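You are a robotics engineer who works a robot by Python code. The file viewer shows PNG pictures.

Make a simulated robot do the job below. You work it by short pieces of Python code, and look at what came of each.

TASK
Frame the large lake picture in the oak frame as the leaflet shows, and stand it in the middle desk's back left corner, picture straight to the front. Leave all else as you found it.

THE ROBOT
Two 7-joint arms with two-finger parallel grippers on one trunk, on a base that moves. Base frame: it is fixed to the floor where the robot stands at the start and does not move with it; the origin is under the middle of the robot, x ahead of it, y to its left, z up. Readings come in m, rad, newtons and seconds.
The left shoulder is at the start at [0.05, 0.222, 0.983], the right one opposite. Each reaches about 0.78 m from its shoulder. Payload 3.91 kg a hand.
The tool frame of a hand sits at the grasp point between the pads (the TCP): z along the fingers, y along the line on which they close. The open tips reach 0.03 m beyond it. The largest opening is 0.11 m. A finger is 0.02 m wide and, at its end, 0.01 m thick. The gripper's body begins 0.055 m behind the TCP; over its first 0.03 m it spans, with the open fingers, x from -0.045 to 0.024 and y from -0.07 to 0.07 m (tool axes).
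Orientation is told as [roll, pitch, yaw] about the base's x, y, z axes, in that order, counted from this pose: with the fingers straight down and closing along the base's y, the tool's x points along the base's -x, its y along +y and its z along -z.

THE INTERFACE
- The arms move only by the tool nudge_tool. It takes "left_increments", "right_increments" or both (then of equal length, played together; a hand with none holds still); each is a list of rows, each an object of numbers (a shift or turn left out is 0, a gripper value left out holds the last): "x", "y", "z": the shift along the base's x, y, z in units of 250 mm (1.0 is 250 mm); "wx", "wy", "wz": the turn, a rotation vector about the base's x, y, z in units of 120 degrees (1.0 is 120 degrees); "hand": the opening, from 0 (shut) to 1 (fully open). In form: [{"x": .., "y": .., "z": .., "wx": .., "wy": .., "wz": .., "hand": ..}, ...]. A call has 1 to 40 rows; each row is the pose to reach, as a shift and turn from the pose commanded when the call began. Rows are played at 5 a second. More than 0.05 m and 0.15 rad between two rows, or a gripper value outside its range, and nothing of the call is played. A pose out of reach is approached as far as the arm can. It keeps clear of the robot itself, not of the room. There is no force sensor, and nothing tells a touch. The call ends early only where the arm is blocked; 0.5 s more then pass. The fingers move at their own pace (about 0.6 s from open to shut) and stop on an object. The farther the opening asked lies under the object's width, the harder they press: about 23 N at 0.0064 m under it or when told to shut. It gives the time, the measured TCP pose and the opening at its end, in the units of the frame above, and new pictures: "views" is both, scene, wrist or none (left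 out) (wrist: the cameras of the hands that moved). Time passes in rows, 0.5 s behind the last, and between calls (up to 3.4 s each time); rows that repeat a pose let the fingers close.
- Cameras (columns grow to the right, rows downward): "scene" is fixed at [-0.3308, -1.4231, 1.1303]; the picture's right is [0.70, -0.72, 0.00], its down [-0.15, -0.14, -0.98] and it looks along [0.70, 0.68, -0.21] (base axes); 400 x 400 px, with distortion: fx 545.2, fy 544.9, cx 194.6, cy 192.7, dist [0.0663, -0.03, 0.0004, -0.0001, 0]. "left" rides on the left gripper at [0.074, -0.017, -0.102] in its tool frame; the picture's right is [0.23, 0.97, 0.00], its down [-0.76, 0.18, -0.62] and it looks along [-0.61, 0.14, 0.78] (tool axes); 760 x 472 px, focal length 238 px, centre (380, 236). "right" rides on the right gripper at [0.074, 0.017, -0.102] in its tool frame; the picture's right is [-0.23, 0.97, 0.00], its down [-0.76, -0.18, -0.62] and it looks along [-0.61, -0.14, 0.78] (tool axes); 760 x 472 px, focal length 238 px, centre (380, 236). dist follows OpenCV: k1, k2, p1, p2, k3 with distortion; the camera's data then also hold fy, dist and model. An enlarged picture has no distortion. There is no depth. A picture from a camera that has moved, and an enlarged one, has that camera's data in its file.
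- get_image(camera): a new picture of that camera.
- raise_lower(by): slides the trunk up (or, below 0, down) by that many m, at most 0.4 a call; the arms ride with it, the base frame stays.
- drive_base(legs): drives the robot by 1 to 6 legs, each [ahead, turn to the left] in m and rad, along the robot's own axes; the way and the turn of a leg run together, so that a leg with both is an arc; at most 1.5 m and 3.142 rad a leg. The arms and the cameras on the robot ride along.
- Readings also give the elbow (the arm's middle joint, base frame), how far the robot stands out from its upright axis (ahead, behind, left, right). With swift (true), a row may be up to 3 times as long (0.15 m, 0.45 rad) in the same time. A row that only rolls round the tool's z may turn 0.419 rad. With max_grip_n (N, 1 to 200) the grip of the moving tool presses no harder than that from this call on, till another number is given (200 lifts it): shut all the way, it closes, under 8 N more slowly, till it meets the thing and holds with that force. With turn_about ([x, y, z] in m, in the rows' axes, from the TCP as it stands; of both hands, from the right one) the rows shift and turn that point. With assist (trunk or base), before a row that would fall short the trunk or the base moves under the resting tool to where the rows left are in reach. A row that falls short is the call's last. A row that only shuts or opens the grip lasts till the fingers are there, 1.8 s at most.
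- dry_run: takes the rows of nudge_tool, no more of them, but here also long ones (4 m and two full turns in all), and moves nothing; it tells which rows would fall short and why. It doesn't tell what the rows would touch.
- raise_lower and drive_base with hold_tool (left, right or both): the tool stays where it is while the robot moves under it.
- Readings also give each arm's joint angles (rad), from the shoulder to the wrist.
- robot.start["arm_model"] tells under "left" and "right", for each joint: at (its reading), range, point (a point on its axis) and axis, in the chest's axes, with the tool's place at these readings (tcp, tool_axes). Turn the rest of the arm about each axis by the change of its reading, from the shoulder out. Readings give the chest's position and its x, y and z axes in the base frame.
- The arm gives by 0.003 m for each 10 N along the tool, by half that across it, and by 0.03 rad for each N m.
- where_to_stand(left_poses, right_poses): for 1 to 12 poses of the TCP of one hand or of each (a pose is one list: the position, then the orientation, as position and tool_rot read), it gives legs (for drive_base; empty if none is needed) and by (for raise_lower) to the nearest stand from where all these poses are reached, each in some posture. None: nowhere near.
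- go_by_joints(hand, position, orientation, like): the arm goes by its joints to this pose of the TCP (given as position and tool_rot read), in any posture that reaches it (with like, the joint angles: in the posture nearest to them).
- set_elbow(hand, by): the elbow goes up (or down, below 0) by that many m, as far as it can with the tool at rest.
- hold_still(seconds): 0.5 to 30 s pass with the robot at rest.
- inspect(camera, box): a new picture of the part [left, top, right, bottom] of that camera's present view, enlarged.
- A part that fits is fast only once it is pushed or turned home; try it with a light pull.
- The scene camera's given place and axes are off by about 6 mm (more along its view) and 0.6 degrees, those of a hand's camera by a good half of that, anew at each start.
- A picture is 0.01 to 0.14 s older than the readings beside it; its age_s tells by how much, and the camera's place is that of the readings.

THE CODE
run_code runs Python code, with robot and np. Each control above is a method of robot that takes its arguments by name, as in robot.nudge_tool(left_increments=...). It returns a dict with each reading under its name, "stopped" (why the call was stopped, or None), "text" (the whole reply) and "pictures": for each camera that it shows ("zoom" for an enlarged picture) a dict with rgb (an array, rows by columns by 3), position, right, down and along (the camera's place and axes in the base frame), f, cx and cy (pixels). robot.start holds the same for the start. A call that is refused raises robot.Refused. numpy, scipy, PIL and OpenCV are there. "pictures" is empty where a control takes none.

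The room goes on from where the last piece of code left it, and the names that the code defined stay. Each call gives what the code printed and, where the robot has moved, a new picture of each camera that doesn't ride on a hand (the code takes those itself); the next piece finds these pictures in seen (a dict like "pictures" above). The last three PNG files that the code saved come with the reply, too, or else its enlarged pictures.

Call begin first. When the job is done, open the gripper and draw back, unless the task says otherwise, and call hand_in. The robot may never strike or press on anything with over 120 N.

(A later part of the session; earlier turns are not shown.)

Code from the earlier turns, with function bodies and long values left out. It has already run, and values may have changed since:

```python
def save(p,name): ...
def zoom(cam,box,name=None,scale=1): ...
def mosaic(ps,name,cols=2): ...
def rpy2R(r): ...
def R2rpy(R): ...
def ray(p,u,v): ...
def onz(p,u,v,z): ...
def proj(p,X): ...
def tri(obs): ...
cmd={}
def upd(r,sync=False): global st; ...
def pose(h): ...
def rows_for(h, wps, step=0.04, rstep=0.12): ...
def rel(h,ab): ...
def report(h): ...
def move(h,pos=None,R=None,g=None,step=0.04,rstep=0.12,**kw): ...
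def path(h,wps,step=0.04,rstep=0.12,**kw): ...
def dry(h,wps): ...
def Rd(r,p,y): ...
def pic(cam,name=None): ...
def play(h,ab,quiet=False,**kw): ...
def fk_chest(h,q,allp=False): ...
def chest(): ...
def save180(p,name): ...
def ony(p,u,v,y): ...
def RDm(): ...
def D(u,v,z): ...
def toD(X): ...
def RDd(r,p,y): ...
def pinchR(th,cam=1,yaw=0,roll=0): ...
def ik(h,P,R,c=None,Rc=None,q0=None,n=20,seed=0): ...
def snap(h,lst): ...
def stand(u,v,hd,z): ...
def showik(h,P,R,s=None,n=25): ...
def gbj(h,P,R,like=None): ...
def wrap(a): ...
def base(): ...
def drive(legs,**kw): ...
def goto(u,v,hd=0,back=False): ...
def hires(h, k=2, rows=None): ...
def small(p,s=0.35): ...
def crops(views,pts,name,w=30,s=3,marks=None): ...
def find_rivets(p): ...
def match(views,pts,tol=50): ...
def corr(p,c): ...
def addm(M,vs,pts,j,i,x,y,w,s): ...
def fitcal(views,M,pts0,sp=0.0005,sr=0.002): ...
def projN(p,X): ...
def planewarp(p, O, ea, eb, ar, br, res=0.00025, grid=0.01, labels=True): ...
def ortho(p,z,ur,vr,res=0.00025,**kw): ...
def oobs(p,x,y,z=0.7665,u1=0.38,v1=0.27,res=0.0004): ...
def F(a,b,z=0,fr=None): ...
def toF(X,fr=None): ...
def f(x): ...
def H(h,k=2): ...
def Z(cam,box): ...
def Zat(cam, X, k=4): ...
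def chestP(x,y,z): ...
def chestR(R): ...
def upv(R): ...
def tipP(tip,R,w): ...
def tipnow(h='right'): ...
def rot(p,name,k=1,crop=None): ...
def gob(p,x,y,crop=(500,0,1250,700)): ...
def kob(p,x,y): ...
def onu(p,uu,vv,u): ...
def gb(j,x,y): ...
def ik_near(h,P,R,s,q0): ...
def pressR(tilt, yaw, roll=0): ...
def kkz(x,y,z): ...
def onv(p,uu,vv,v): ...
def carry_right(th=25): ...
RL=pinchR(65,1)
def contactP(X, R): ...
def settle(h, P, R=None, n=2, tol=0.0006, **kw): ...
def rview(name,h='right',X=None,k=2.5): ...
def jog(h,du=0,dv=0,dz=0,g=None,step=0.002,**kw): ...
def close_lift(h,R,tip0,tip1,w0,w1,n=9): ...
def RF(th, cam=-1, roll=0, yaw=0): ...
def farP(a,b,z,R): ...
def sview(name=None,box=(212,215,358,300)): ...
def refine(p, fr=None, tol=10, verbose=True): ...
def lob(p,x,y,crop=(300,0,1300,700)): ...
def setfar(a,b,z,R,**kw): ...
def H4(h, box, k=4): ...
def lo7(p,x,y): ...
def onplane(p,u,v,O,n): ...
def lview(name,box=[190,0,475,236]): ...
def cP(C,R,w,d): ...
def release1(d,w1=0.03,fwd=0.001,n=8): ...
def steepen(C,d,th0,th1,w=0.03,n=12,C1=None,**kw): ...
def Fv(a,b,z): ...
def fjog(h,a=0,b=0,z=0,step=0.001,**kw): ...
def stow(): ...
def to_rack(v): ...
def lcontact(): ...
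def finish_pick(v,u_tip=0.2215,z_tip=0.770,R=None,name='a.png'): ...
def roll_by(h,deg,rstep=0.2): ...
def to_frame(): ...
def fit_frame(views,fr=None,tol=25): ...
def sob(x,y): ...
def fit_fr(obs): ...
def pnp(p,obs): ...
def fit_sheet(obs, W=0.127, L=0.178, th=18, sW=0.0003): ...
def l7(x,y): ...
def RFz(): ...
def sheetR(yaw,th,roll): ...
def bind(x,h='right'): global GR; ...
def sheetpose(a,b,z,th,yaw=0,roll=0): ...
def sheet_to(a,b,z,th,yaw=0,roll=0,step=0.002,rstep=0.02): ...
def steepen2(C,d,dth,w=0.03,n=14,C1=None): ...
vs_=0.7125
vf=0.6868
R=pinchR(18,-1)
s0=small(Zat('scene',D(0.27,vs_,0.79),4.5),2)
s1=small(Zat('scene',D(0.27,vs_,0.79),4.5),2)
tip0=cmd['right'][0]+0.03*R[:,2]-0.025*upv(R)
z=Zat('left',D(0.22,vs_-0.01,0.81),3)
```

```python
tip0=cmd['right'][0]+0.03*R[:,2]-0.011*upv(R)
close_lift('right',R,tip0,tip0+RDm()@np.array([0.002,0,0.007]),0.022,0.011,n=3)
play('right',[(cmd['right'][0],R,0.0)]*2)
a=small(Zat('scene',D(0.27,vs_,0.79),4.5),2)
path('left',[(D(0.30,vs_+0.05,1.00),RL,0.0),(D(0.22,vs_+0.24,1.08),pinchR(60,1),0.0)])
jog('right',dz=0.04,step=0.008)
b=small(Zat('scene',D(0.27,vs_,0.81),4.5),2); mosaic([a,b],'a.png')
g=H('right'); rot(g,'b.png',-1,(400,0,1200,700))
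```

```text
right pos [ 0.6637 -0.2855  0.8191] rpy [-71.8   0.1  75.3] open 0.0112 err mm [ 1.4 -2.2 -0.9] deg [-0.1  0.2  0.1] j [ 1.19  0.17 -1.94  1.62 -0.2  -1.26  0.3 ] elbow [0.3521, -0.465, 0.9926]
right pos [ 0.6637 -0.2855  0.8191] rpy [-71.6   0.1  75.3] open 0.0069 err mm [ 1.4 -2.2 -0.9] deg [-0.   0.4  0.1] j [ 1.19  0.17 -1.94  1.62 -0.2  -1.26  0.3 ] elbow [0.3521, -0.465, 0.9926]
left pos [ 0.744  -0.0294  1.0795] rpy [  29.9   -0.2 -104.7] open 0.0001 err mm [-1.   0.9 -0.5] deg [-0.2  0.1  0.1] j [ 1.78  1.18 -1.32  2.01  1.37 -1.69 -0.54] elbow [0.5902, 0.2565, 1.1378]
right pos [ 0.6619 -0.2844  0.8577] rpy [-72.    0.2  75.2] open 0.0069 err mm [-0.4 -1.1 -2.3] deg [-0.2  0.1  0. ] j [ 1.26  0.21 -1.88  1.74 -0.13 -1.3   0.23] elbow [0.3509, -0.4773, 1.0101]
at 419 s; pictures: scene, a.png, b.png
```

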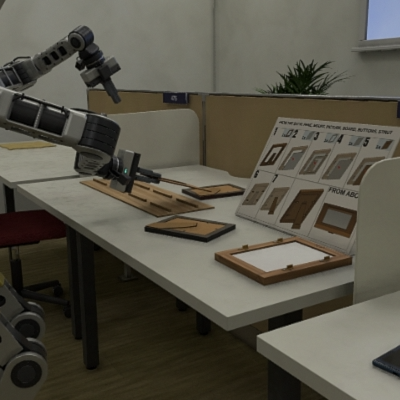

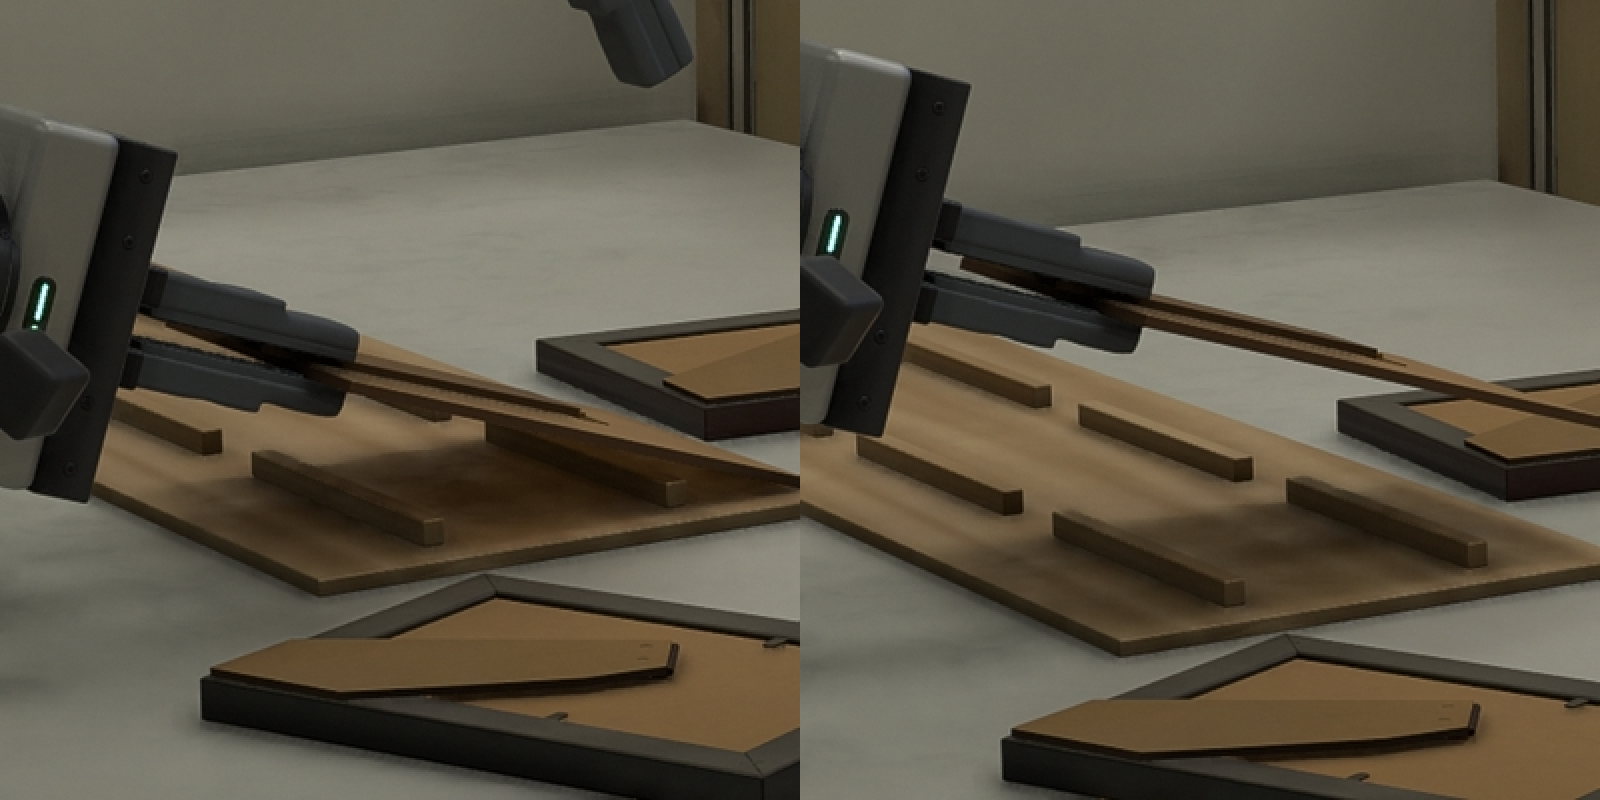

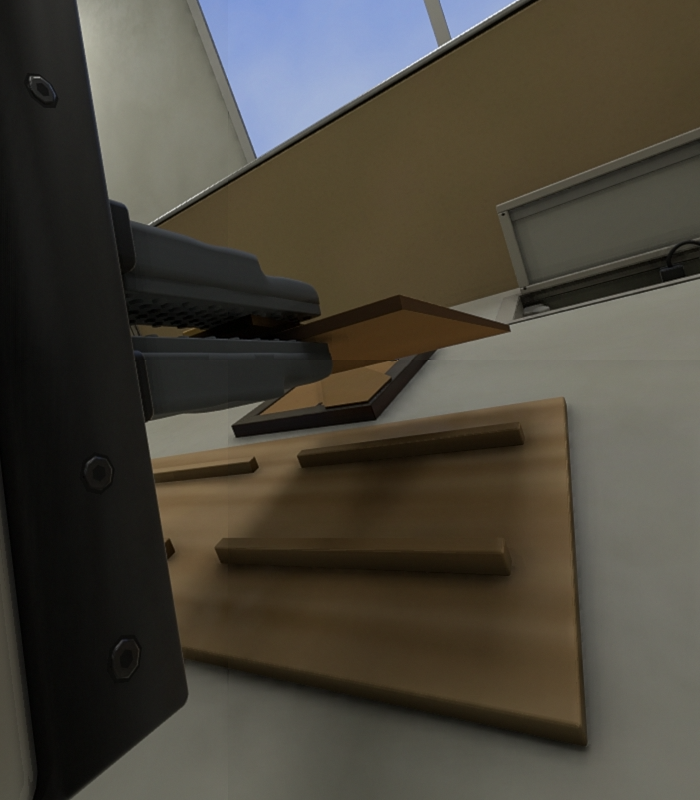

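```python
move('right',D(0.16,vf-0.03,0.95),pinchR(15,-1),step=0.025)
stow(); to_frame()
R=RF(18,yaw=0.0); Ls=0.189
path('right',[(D(0.10,0.14,1.02),RF(12),None),(farP(0.075,-0.0255,0.10,R),R,None),(farP(0.078,-0.0255,0.025,R),R,None)],step=0.03)
setfar(0.078,-0.0255,0.012,R,step=0.008)
path('left',[(D(0.18,0.30,1.03),pinchR(65,1),None),(D(0.228,0.162,0.93),pinchR(68,1),None)])
k7=H4('left',[95,0,475,236]); rot(k7,'a.png',1)
sa,sb=sview('b.png')
```

```text
right pos [ 0.6129 -0.3011  0.949 ] rpy [-74.9   0.   75.4] open 0.0069 err mm [ 1.4 -0.2 -1. ] deg [0.  0.1 0.2] j [ 1.42  0.37 -1.81  2.1  -0.02 -1.47  0.16] elbow [0.3314, -0.5169, 1.0553]
left pos [ 0.6873 -0.0612  1.1028] rpy [  35.2    0.2 -119.2] open 0.0001 err mm [-1.7  2.4  0.4] deg [ 0.1 -0.2  0.1] j [ 1.81  1.17 -1.23  2.19  1.45 -1.65 -0.58] elbow [0.5888, 0.2551, 1.1407]
right pos [ 0.4879 -0.5036  1.0506] rpy [-80.    0.1  60.8] open 0.0069 err mm [-0.6 -2.1 -1.8] deg [-0.1  0.1  0.2] j [ 1.67  1.2  -1.76  2.49  0.1  -1.28  0.04] elbow [0.1049, -0.5986, 1.1095]
base u,v,hd -0.33 0.337 -11.1 odo [0.0557, -0.4859, -0.449] chest [0.0564, -0.4851, 1.1396] t 433.9
right pos [ 0.4679 -0.7942  0.8509] rpy [-72.    0.   74.3] open 0.0069 err mm [1.7 1.1 1. ] deg [-0.  -0.   0.2] j [ 1.28  0.67 -1.93  2.01 -0.25 -1.21  0.29] elbow [0.1408, -0.9585, 1.023]
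right pos [ 0.4669 -0.7954  0.8384] rpy [-72.    0.1  74.2] open 0.0069 err mm [ 0.7 -0.1  1.5] deg [-0.1  0.   0.1] j [ 1.25  0.66 -1.94  1.98 -0.29 -1.2   0.3 ] elbow [0.1408, -0.9587, 1.0162]
far(meas) [ 0.0787 -0.0251  0.0136]
left pos [ 0.5514 -0.7938  0.928 ] rpy [  21.9    0.3 -104.6] open 0.0001 err mm [ 0.6  2.8 -2. ] deg [ 0.3 -0.   0.2] j [ 1.59 -0.16 -1.57  0.86  1.22 -1.45 -0.34] elbow [0.4288, -0.496, 1.1002]
at 442 s; pictures: scene, a.png, b.png
```

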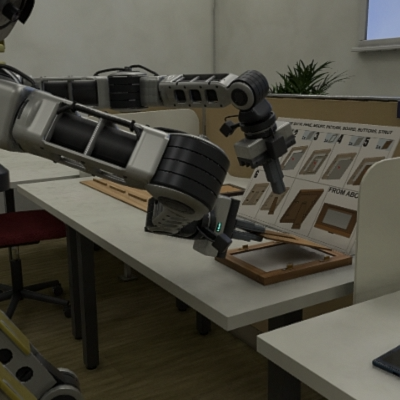

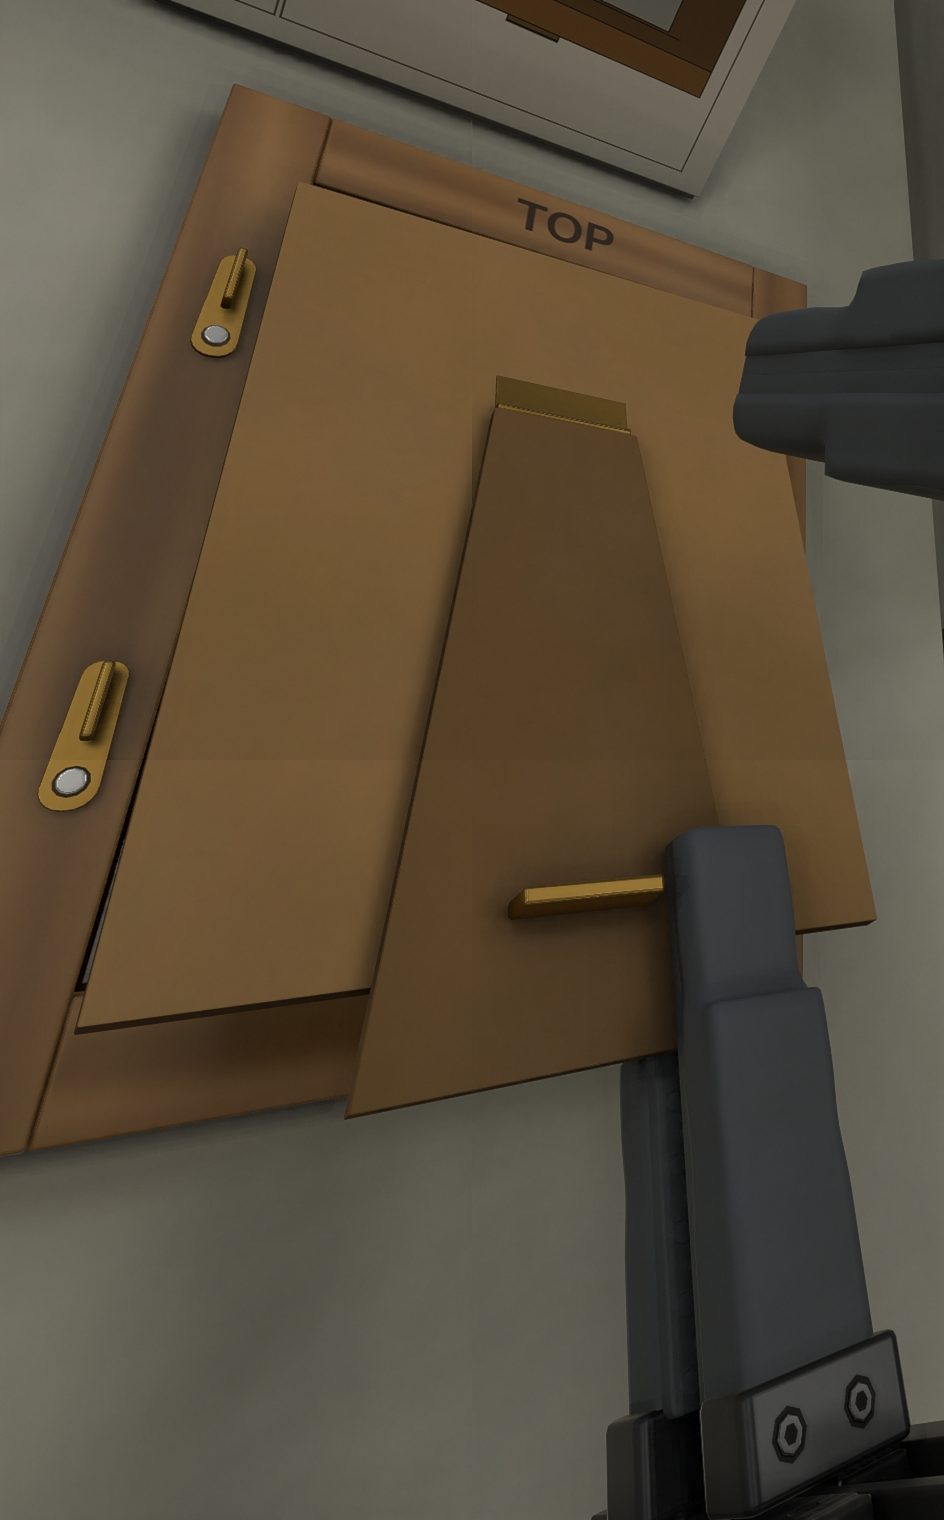

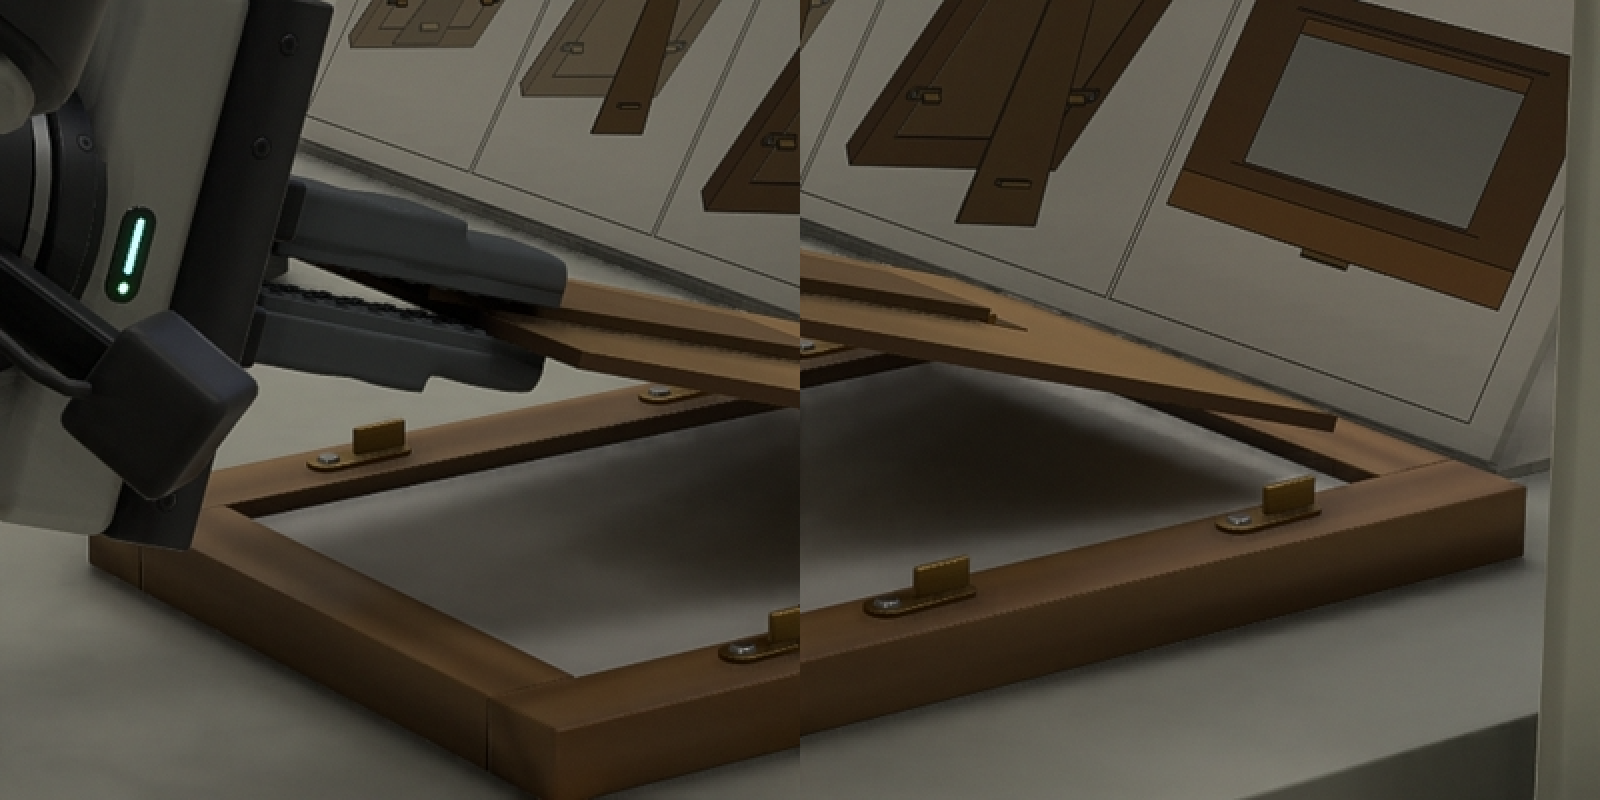

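```python
FR=fit_fr([('vNL',sob(329,459)),('vNR',sob(741,648)),('vFR',sob(1239,519)),('oFR',sob(1524,488)),('oNR',sob(557,729)),('rNL',sob(230,505))])
kr=pnp(k7,[('rFL',l7(315,179)),('oFL',l7(235,84)),('oFR',l7(806,286)),('vFL',l7(216,334)),('vNL',l7(71,781)),('rNL',l7(77,992)),('jFL',l7(331,119)),('jFR',l7(754,267)),('jNL',l7(27,1150))])
x=fit_sheet([(0,1,(kr,*l7(299,183)),1),(1,-1,(kr,*l7(876,919)),1),(1,1,(kr,*l7(77,1026)),1),(1,-1,sob(582,351),1),(0,-1,sob(1337,416),1)],th=18)
bind(x)
sheet_to(0.081,0,0.008,17)
sheet_to(0.082,0,0.0045,16)
k7=H4('left',[95,0,475,236]); rot(k7,'a.png',1,(300,0,1520,944)); sa,sb=sview('b.png')
```

```text
frame centre [0.2481 0.1651 0.7665] yaw -1.12 res 2.56
pnp [-1.7  0.9 -0.2  0.9 -4.3  2.2] res 2.9 cam [-0.0767  0.0722  0.2526]
far centre [0.0805 0.0041 0.0137] yaw/tilt/roll [ 0.82 17.6  -0.23] size [0.1269 0.1778] res 0.8
 FL [0.0796 0.0676 0.0135] FR [ 0.0815 -0.0594  0.014 ] NL [-0.0899  0.0651  0.0672] NR [-0.088  -0.0618  0.0677]
tcp in sheet [-0.1913 -0.027  -0.0013]
right pos [ 0.466  -0.7966  0.8315] rpy [-72.4  -0.1  73.1] open 0.0069 err mm [0.7 0.  2.3] deg [-0.1  0.3 -0.1] j [ 1.23  0.66 -1.94  1.97 -0.31 -1.22  0.32] elbow [0.1372, -0.957, 1.0077]
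right pos [ 0.4662 -0.7964  0.8243] rpy [-73.5  -0.5  73.1] open 0.0069 err mm [0.9 0.2 1.8] deg [ 0.2  0.1 -0.1] j [ 1.21  0.65 -1.94  1.95 -0.35 -1.22  0.35] elbow [0.1376, -0.9533, 0.9999]
at 444 s; pictures: scene, a.png, b.png
```

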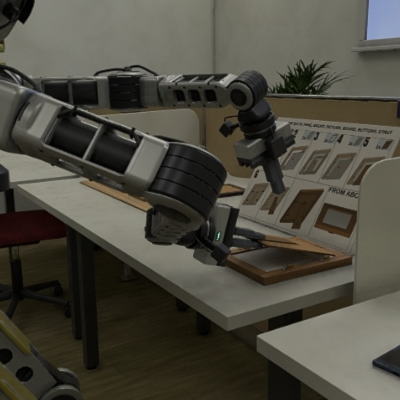

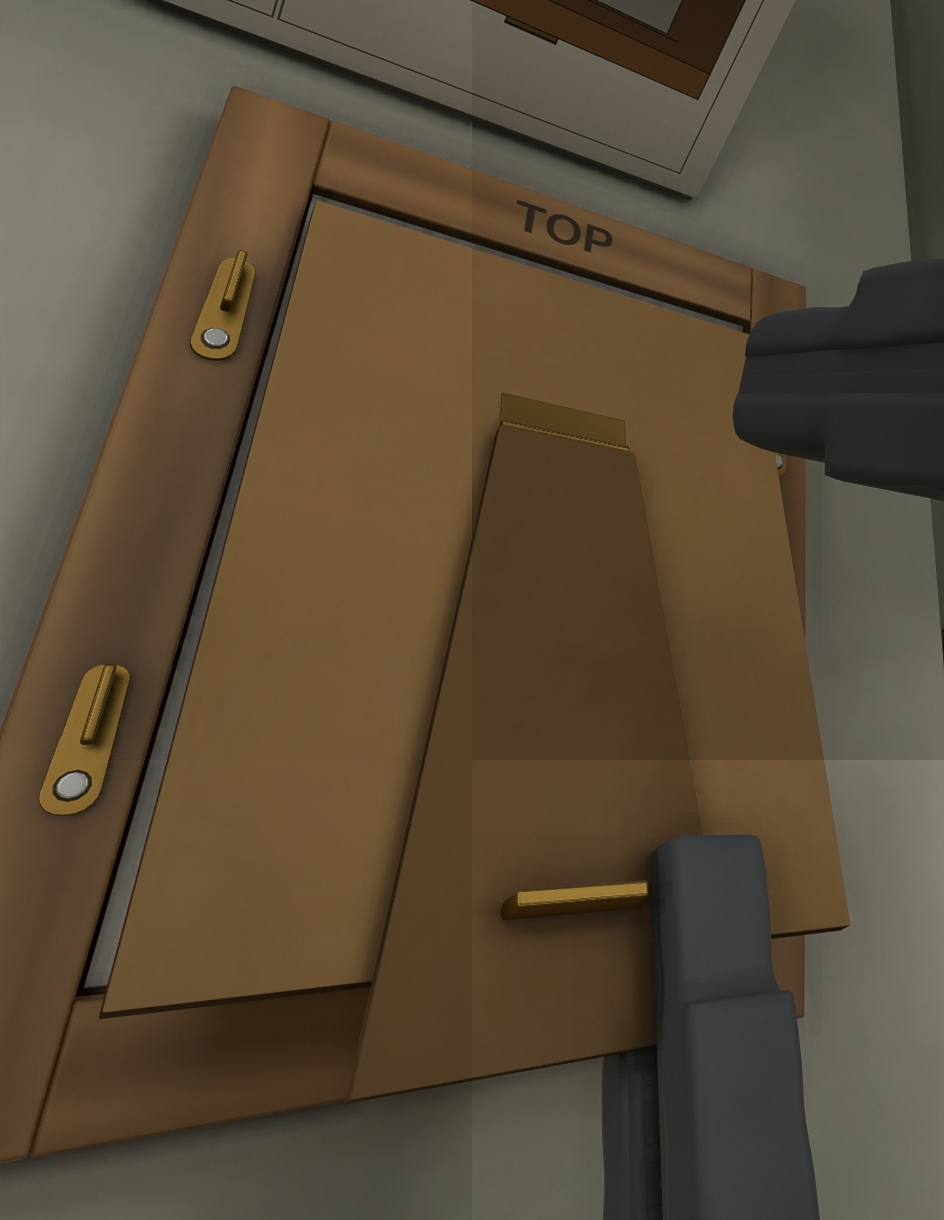

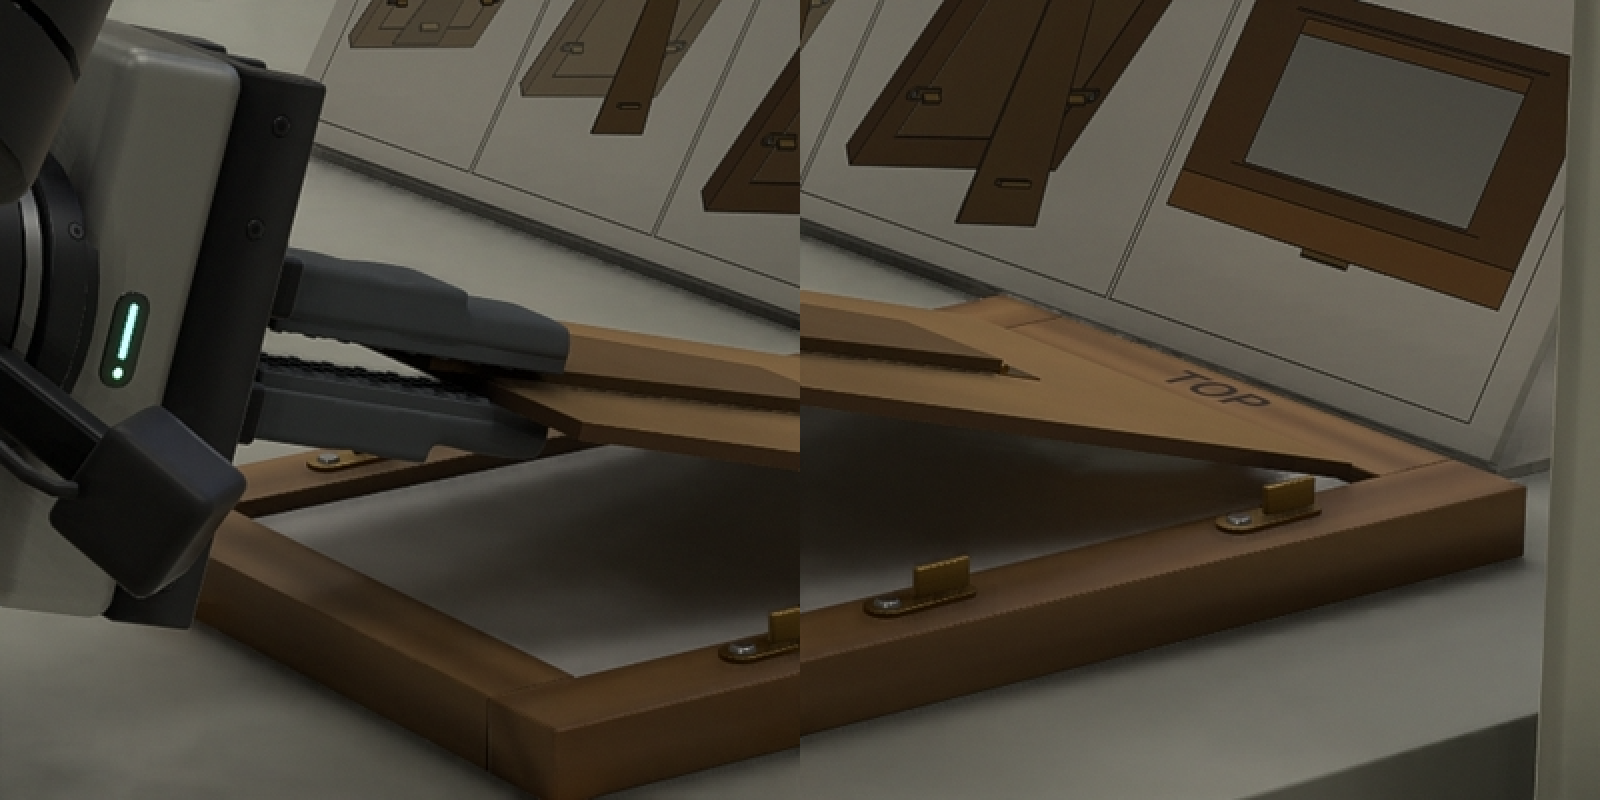

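```python
kr=pnp(k7,[('rFL',l7(313,184)),('oFL',l7(233,86)),('oFR',l7(805,287)),('vFL',l7(216,337)),('vNL',l7(72,785)),('rNL',l7(78,996)),('jFL',l7(329,121)),('jFR',l7(752,268)),('jNL',l7(31,1156)),('oNR',l7(804,1015)),('rFR',l7(750,320))])
x=fit_sheet([(0,1,(kr,*l7(315,200)),1),(1,-1,(kr,*l7(849,925)),1),(1,1,(kr,*l7(100,1012)),1),(1,-1,sob(582,426),1),(0,-1,sob(1352,464),1)],th=16)
bind(x)
sheet_to(0.083,0,0.004,16,step=0.001)
sheet_to(0.084,0,0.0005,15,step=0.001)
k7=H4('left',[95,0,475,236]); rot(k7,'a.png',1,(300,0,1520,944)); sa,sb=sview('b.png')
```

```text
pnp [-0.4 -0.8  0.3  0.6 -3.5  5.1] res 3.0 cam [-0.0769  0.0726  0.2522]
far centre [ 0.0821 -0.0006  0.0049] yaw/tilt/roll [-0.03 15.81  0.3 ] size [0.1271 0.1779] res 0.9
 FL [0.0822 0.0629 0.0053] FR [ 0.082  -0.0642  0.0046] NL [-0.089   0.063   0.0537] NR [-0.0893 -0.0641  0.0531]
tcp in sheet [-0.1912 -0.0265 -0.001 ]
right pos [ 0.467  -0.7967  0.8233] rpy [-73.    0.1  73.2] open 0.0069 err mm [ 0.4 -0.3  1. ] deg [ 0.1  0.4 -0.1] j [ 1.21  0.65 -1.94  1.94 -0.34 -1.22  0.34] elbow [0.1407, -0.9524, 1.0018]
right pos [ 0.4668 -0.7958  0.8159] rpy [-74.6   0.1  73.1] open 0.0069 err mm [0.1 0.7 0.4] deg [-0.1 -0.2 -0.3] j [ 1.18  0.64 -1.95  1.92 -0.4  -1.22  0.36] elbow [0.1399, -0.9516, 0.9974]
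at 446 s; pictures: scene, a.png, b.png
```

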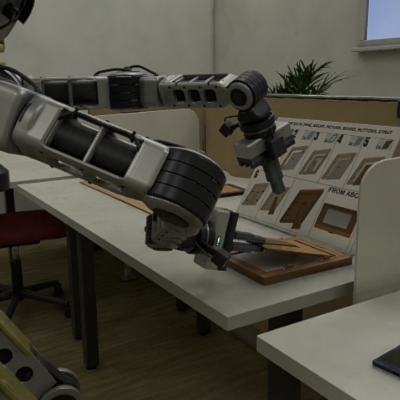

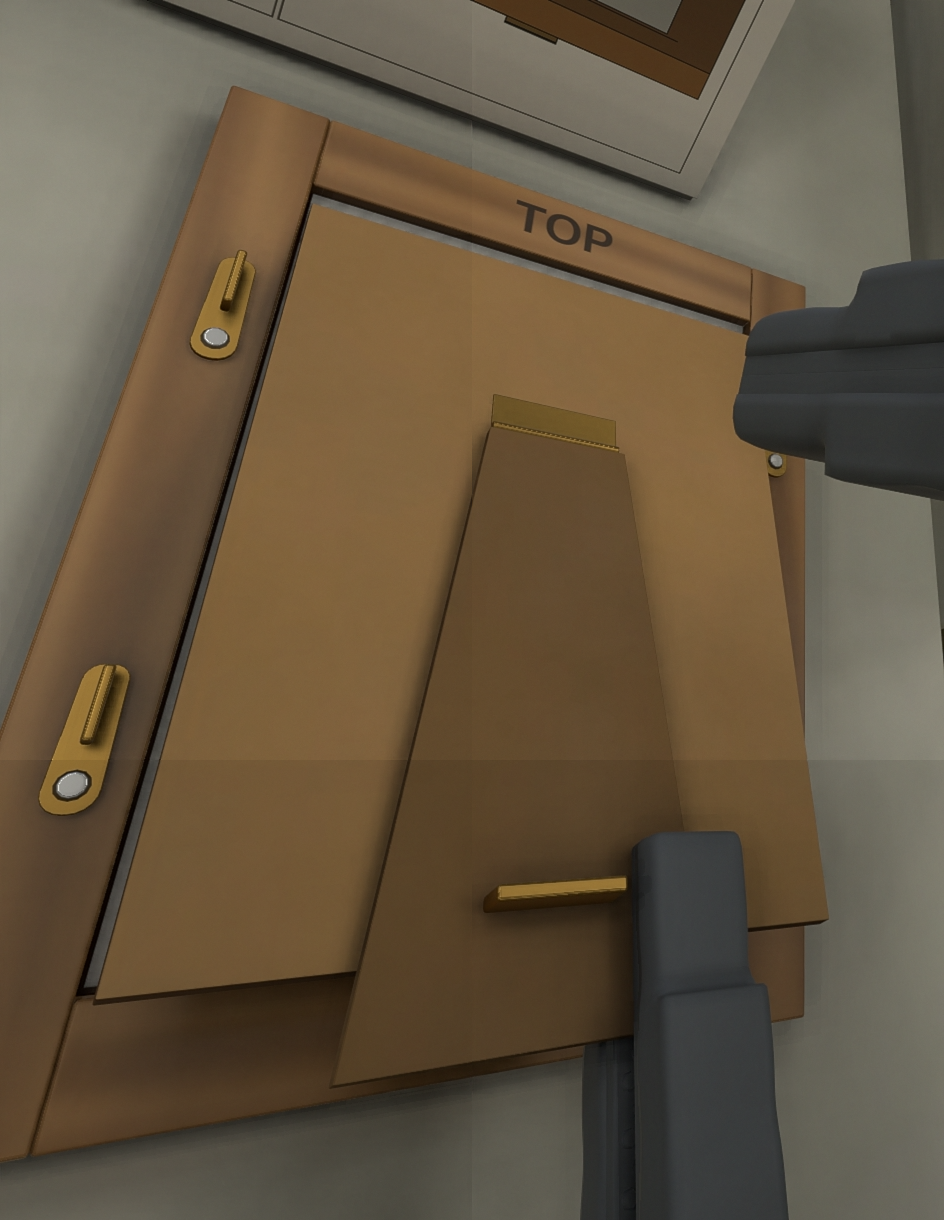

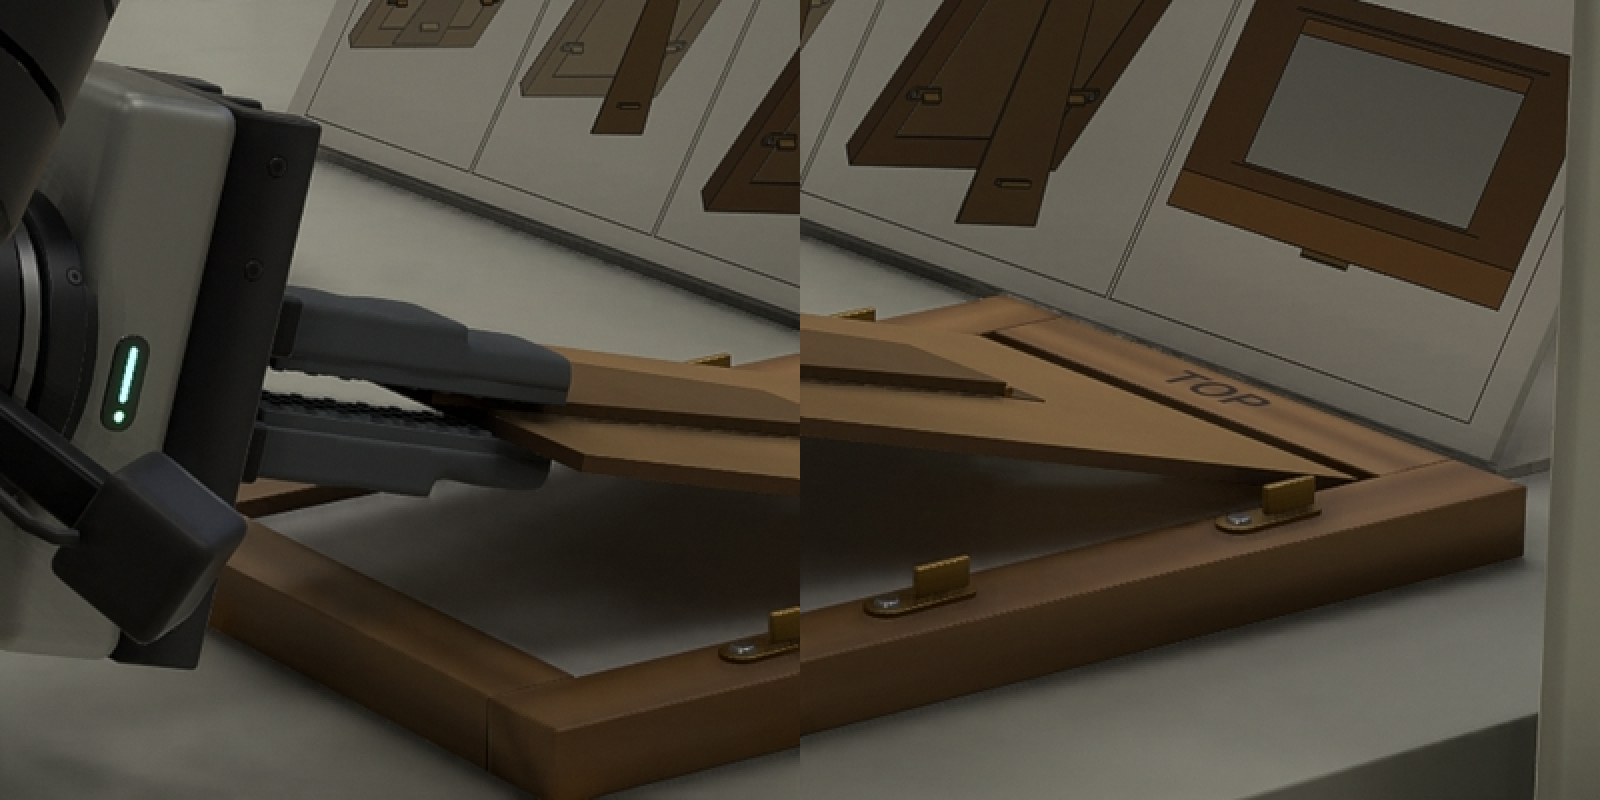

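```python
sheet_to(0.0865,0,-0.0003,15,step=0.001)
sheet_to(0.0898,0,-0.0003,15,step=0.001)
k7=H4('left',[95,0,475,236]); rot(k7,'a.png',1,(300,0,1520,944))
move('left',D(0.285,0.25,0.93),pinchR(68,1))
P,Rg=cmd['right']
play('right',[(P+Fv(0.0003*i/8,0,0),Rg,0.007+0.023*i/8) for i in range(1,9)])
d_=0.03-(0.1912-0.178); P,Rg=cmd['right']; C=P+(0.03-d_)*Rg[:,2]-0.015*upv(Rg); print(d_,toF(C))
sa,sb=sview('b.png')
steepen2(C,d_,9,n=3)
P,Rg=cmd['right']; df=d_+0.0168; Cf=P+(0.03-df)*Rg[:,2]-0.015*upv(Rg); print(toF(Cf))
steepen2(Cf,df,20,n=7,C1=Cf+Fv(-0.0005,0,0))
sa,sb=sview('c.png')
```

```text
right pos [ 0.4702 -0.7955  0.8159] rpy [-74.6  -0.1  73.1] open 0.0069 err mm [1.1 1.7 1.2] deg [ 0.  -0.2 -0.3] j [ 1.18  0.63 -1.94  1.91 -0.39 -1.22  0.36] elbow [0.1408, -0.9504, 0.9951]
right pos [ 0.4709 -0.7967  0.8148] rpy [-74.6  -0.1  73.1] open 0.0069 err mm [-1.4  1.4  0.1] deg [ 0.  -0.2 -0.3] j [ 1.18  0.63 -1.94  1.9  -0.39 -1.21  0.36] elbow [0.1408, -0.9504, 0.9951]
left pos [ 0.6289 -0.7236  0.928 ] rpy [  22.2    0.  -104.7] open 0.0001 err mm [ 0.5  2.5 -2. ] deg [-0.  -0.2  0.1] j [ 1.57  0.09 -1.54  0.96  1.21 -1.41 -0.48] elbow [0.4683, -0.4318, 1.0956]
right pos [ 0.4714 -0.7967  0.8161] rpy [-74.5   0.1  73.1] open 0.0305 err mm [-1.2  1.5  1.4] deg [-0.  -0.1 -0.3] j [ 1.19  0.63 -1.94  1.9  -0.39 -1.21  0.36] elbow [0.1391, -0.9501, 0.9986]
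0.01679999999999998 [-0.0862 -0.0266  0.0302]
right pos [ 0.4743 -0.7985  0.8163] rpy [-65.4   0.1  73.1] open 0.0305 err mm [-1.1  0.5  0.4] deg [ 0.   0.  -0.3] j [ 1.28  0.64 -1.94  1.93 -0.13 -1.15  0.26] elbow [0.1488, -0.9576, 1.0144]
[-0.1015 -0.0264  0.0372]
right pos [ 0.4783 -0.7995  0.8136] rpy [-45.3   0.5  73.2] open 0.0306 err mm [-0.   0.3  1.7] deg [-0.1  0.2 -0.3] j [ 1.43  0.6  -1.91  1.88  0.46 -1.05 -0.01] elbow [0.1669, -0.9541, 1.054]
at 454 s; pictures: scene, a.png, b.png, c.png
```

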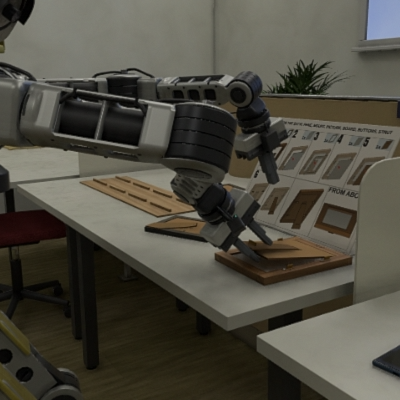

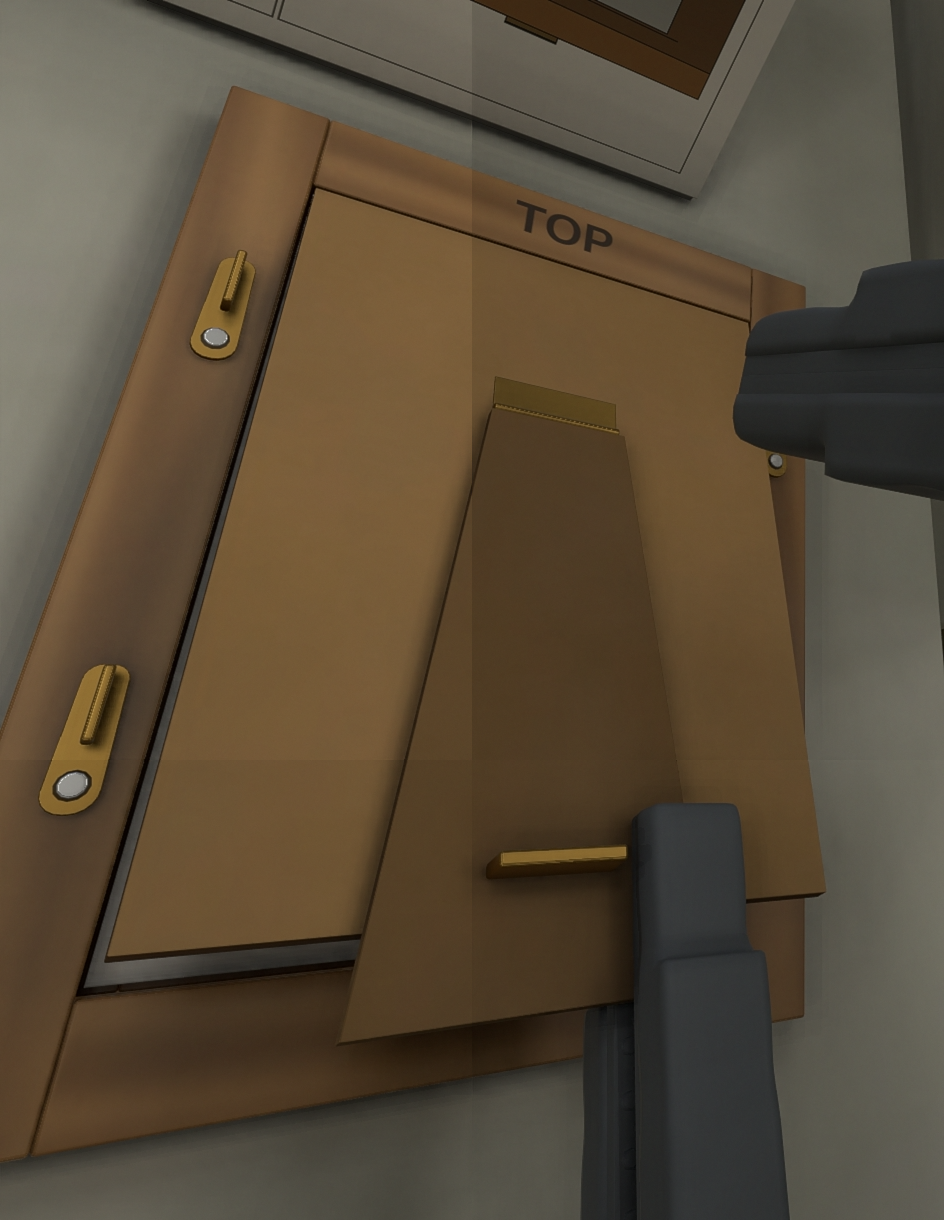

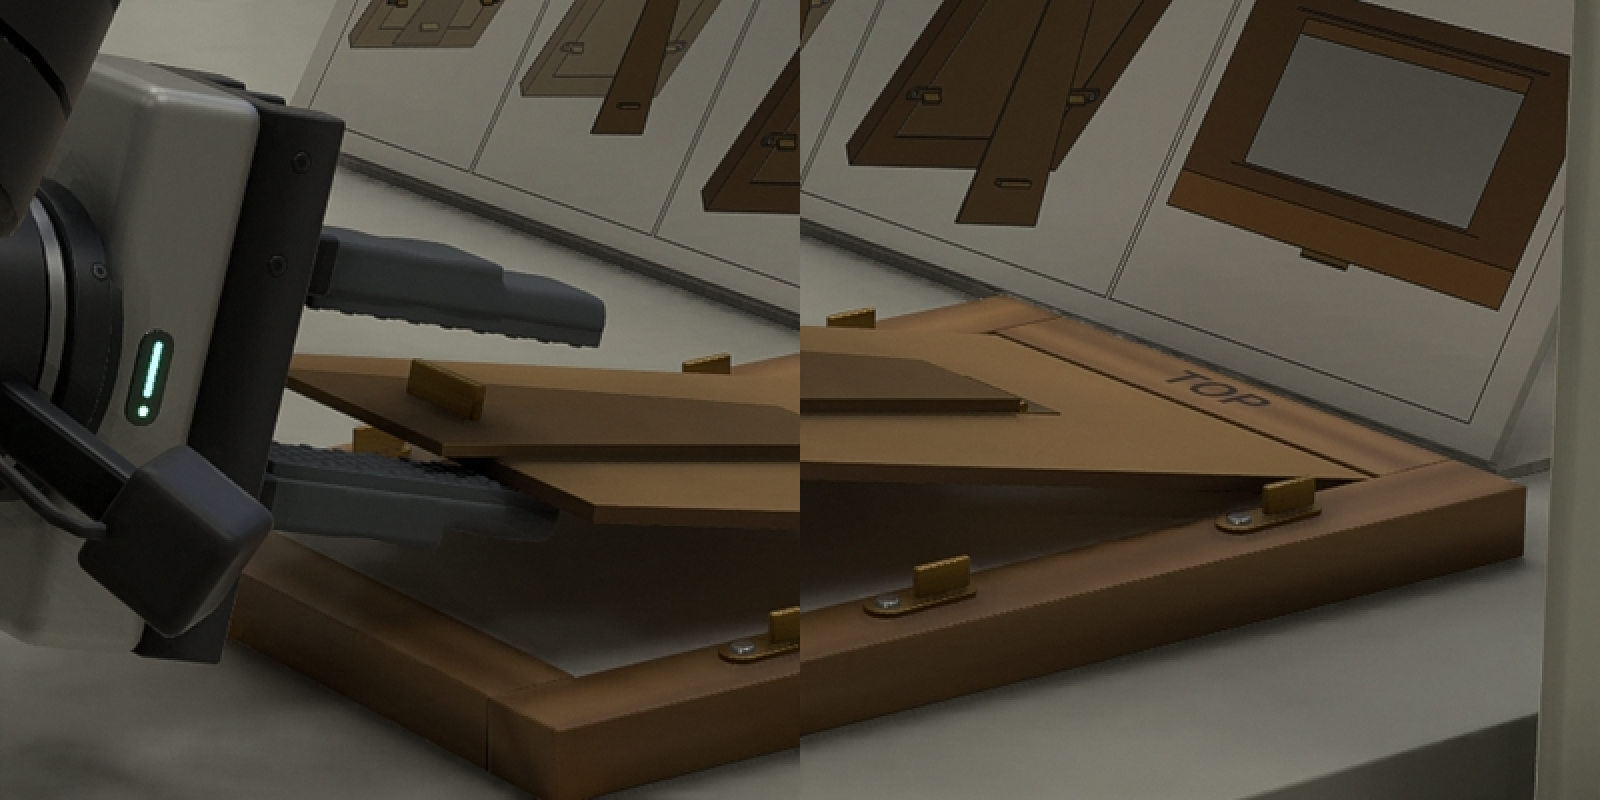

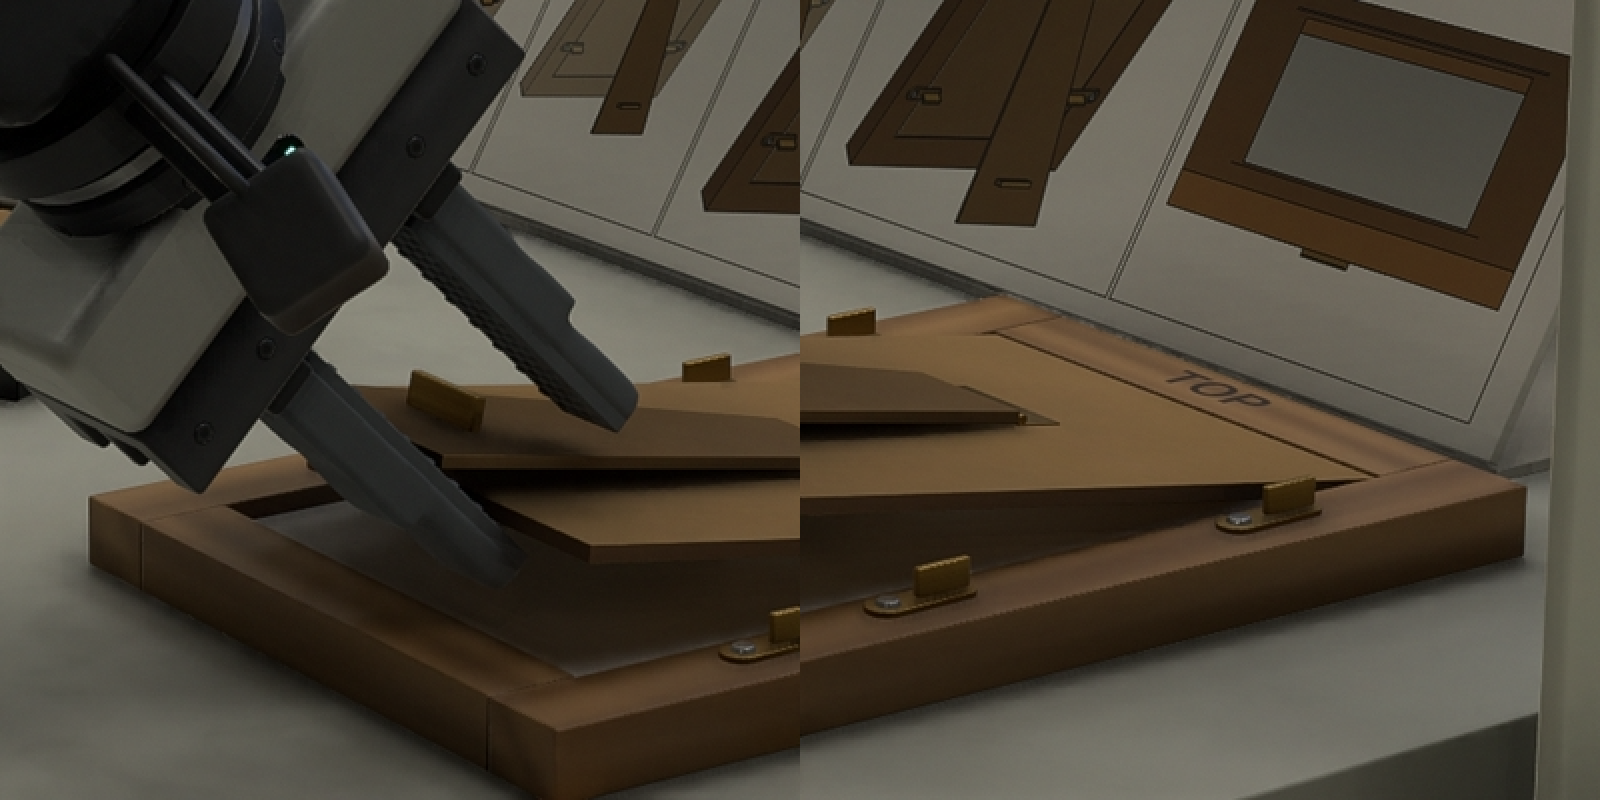

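```python
P,Rg=cmd['right']; tip0=P+0.03*Rg[:,2]-0.015*upv(Rg)
close_lift('right',Rg,tip0,tip0+Fv(-0.0005,0,0),0.03,0.066,n=18)
P,Rg=cmd['right']; Cf=P+(0.03-df)*Rg[:,2]-0.033*upv(Rg); print(toF(Cf))
sa,sb=sview('a.png')
steepen2(Cf,df,18,w=0.066,n=9,C1=Cf+Fv(-0.0005,0,-0.0005)); print(toF(tipnow()))
sa,sb=sview('b.png')
```

```text
right pos [ 0.4897 -0.8024  0.8257] rpy [-45.4   0.5  73.2] open 0.0663 err mm [-0.3  0.8  1. ] deg [-0.1 -0.  -0.3] j [ 1.46  0.59 -1.91  1.84  0.5  -1.03 -0.03] elbow [0.1697, -0.9539, 1.0642]
[-0.1025 -0.0264  0.0372]
right pos [ 0.4934 -0.8044  0.8159] rpy [-27.4   0.5  73.4] open 0.0662 err mm [-1.1  0.1  0.7] deg [ 0.1 -0.1 -0.2] j [ 1.53  0.5  -1.89  1.64  1.03 -1.02 -0.37] elbow [0.1899, -0.9379, 1.0816]
[-0.0887 -0.0269  0.0075]
at 462 s; pictures: scene, a.png, b.png
```

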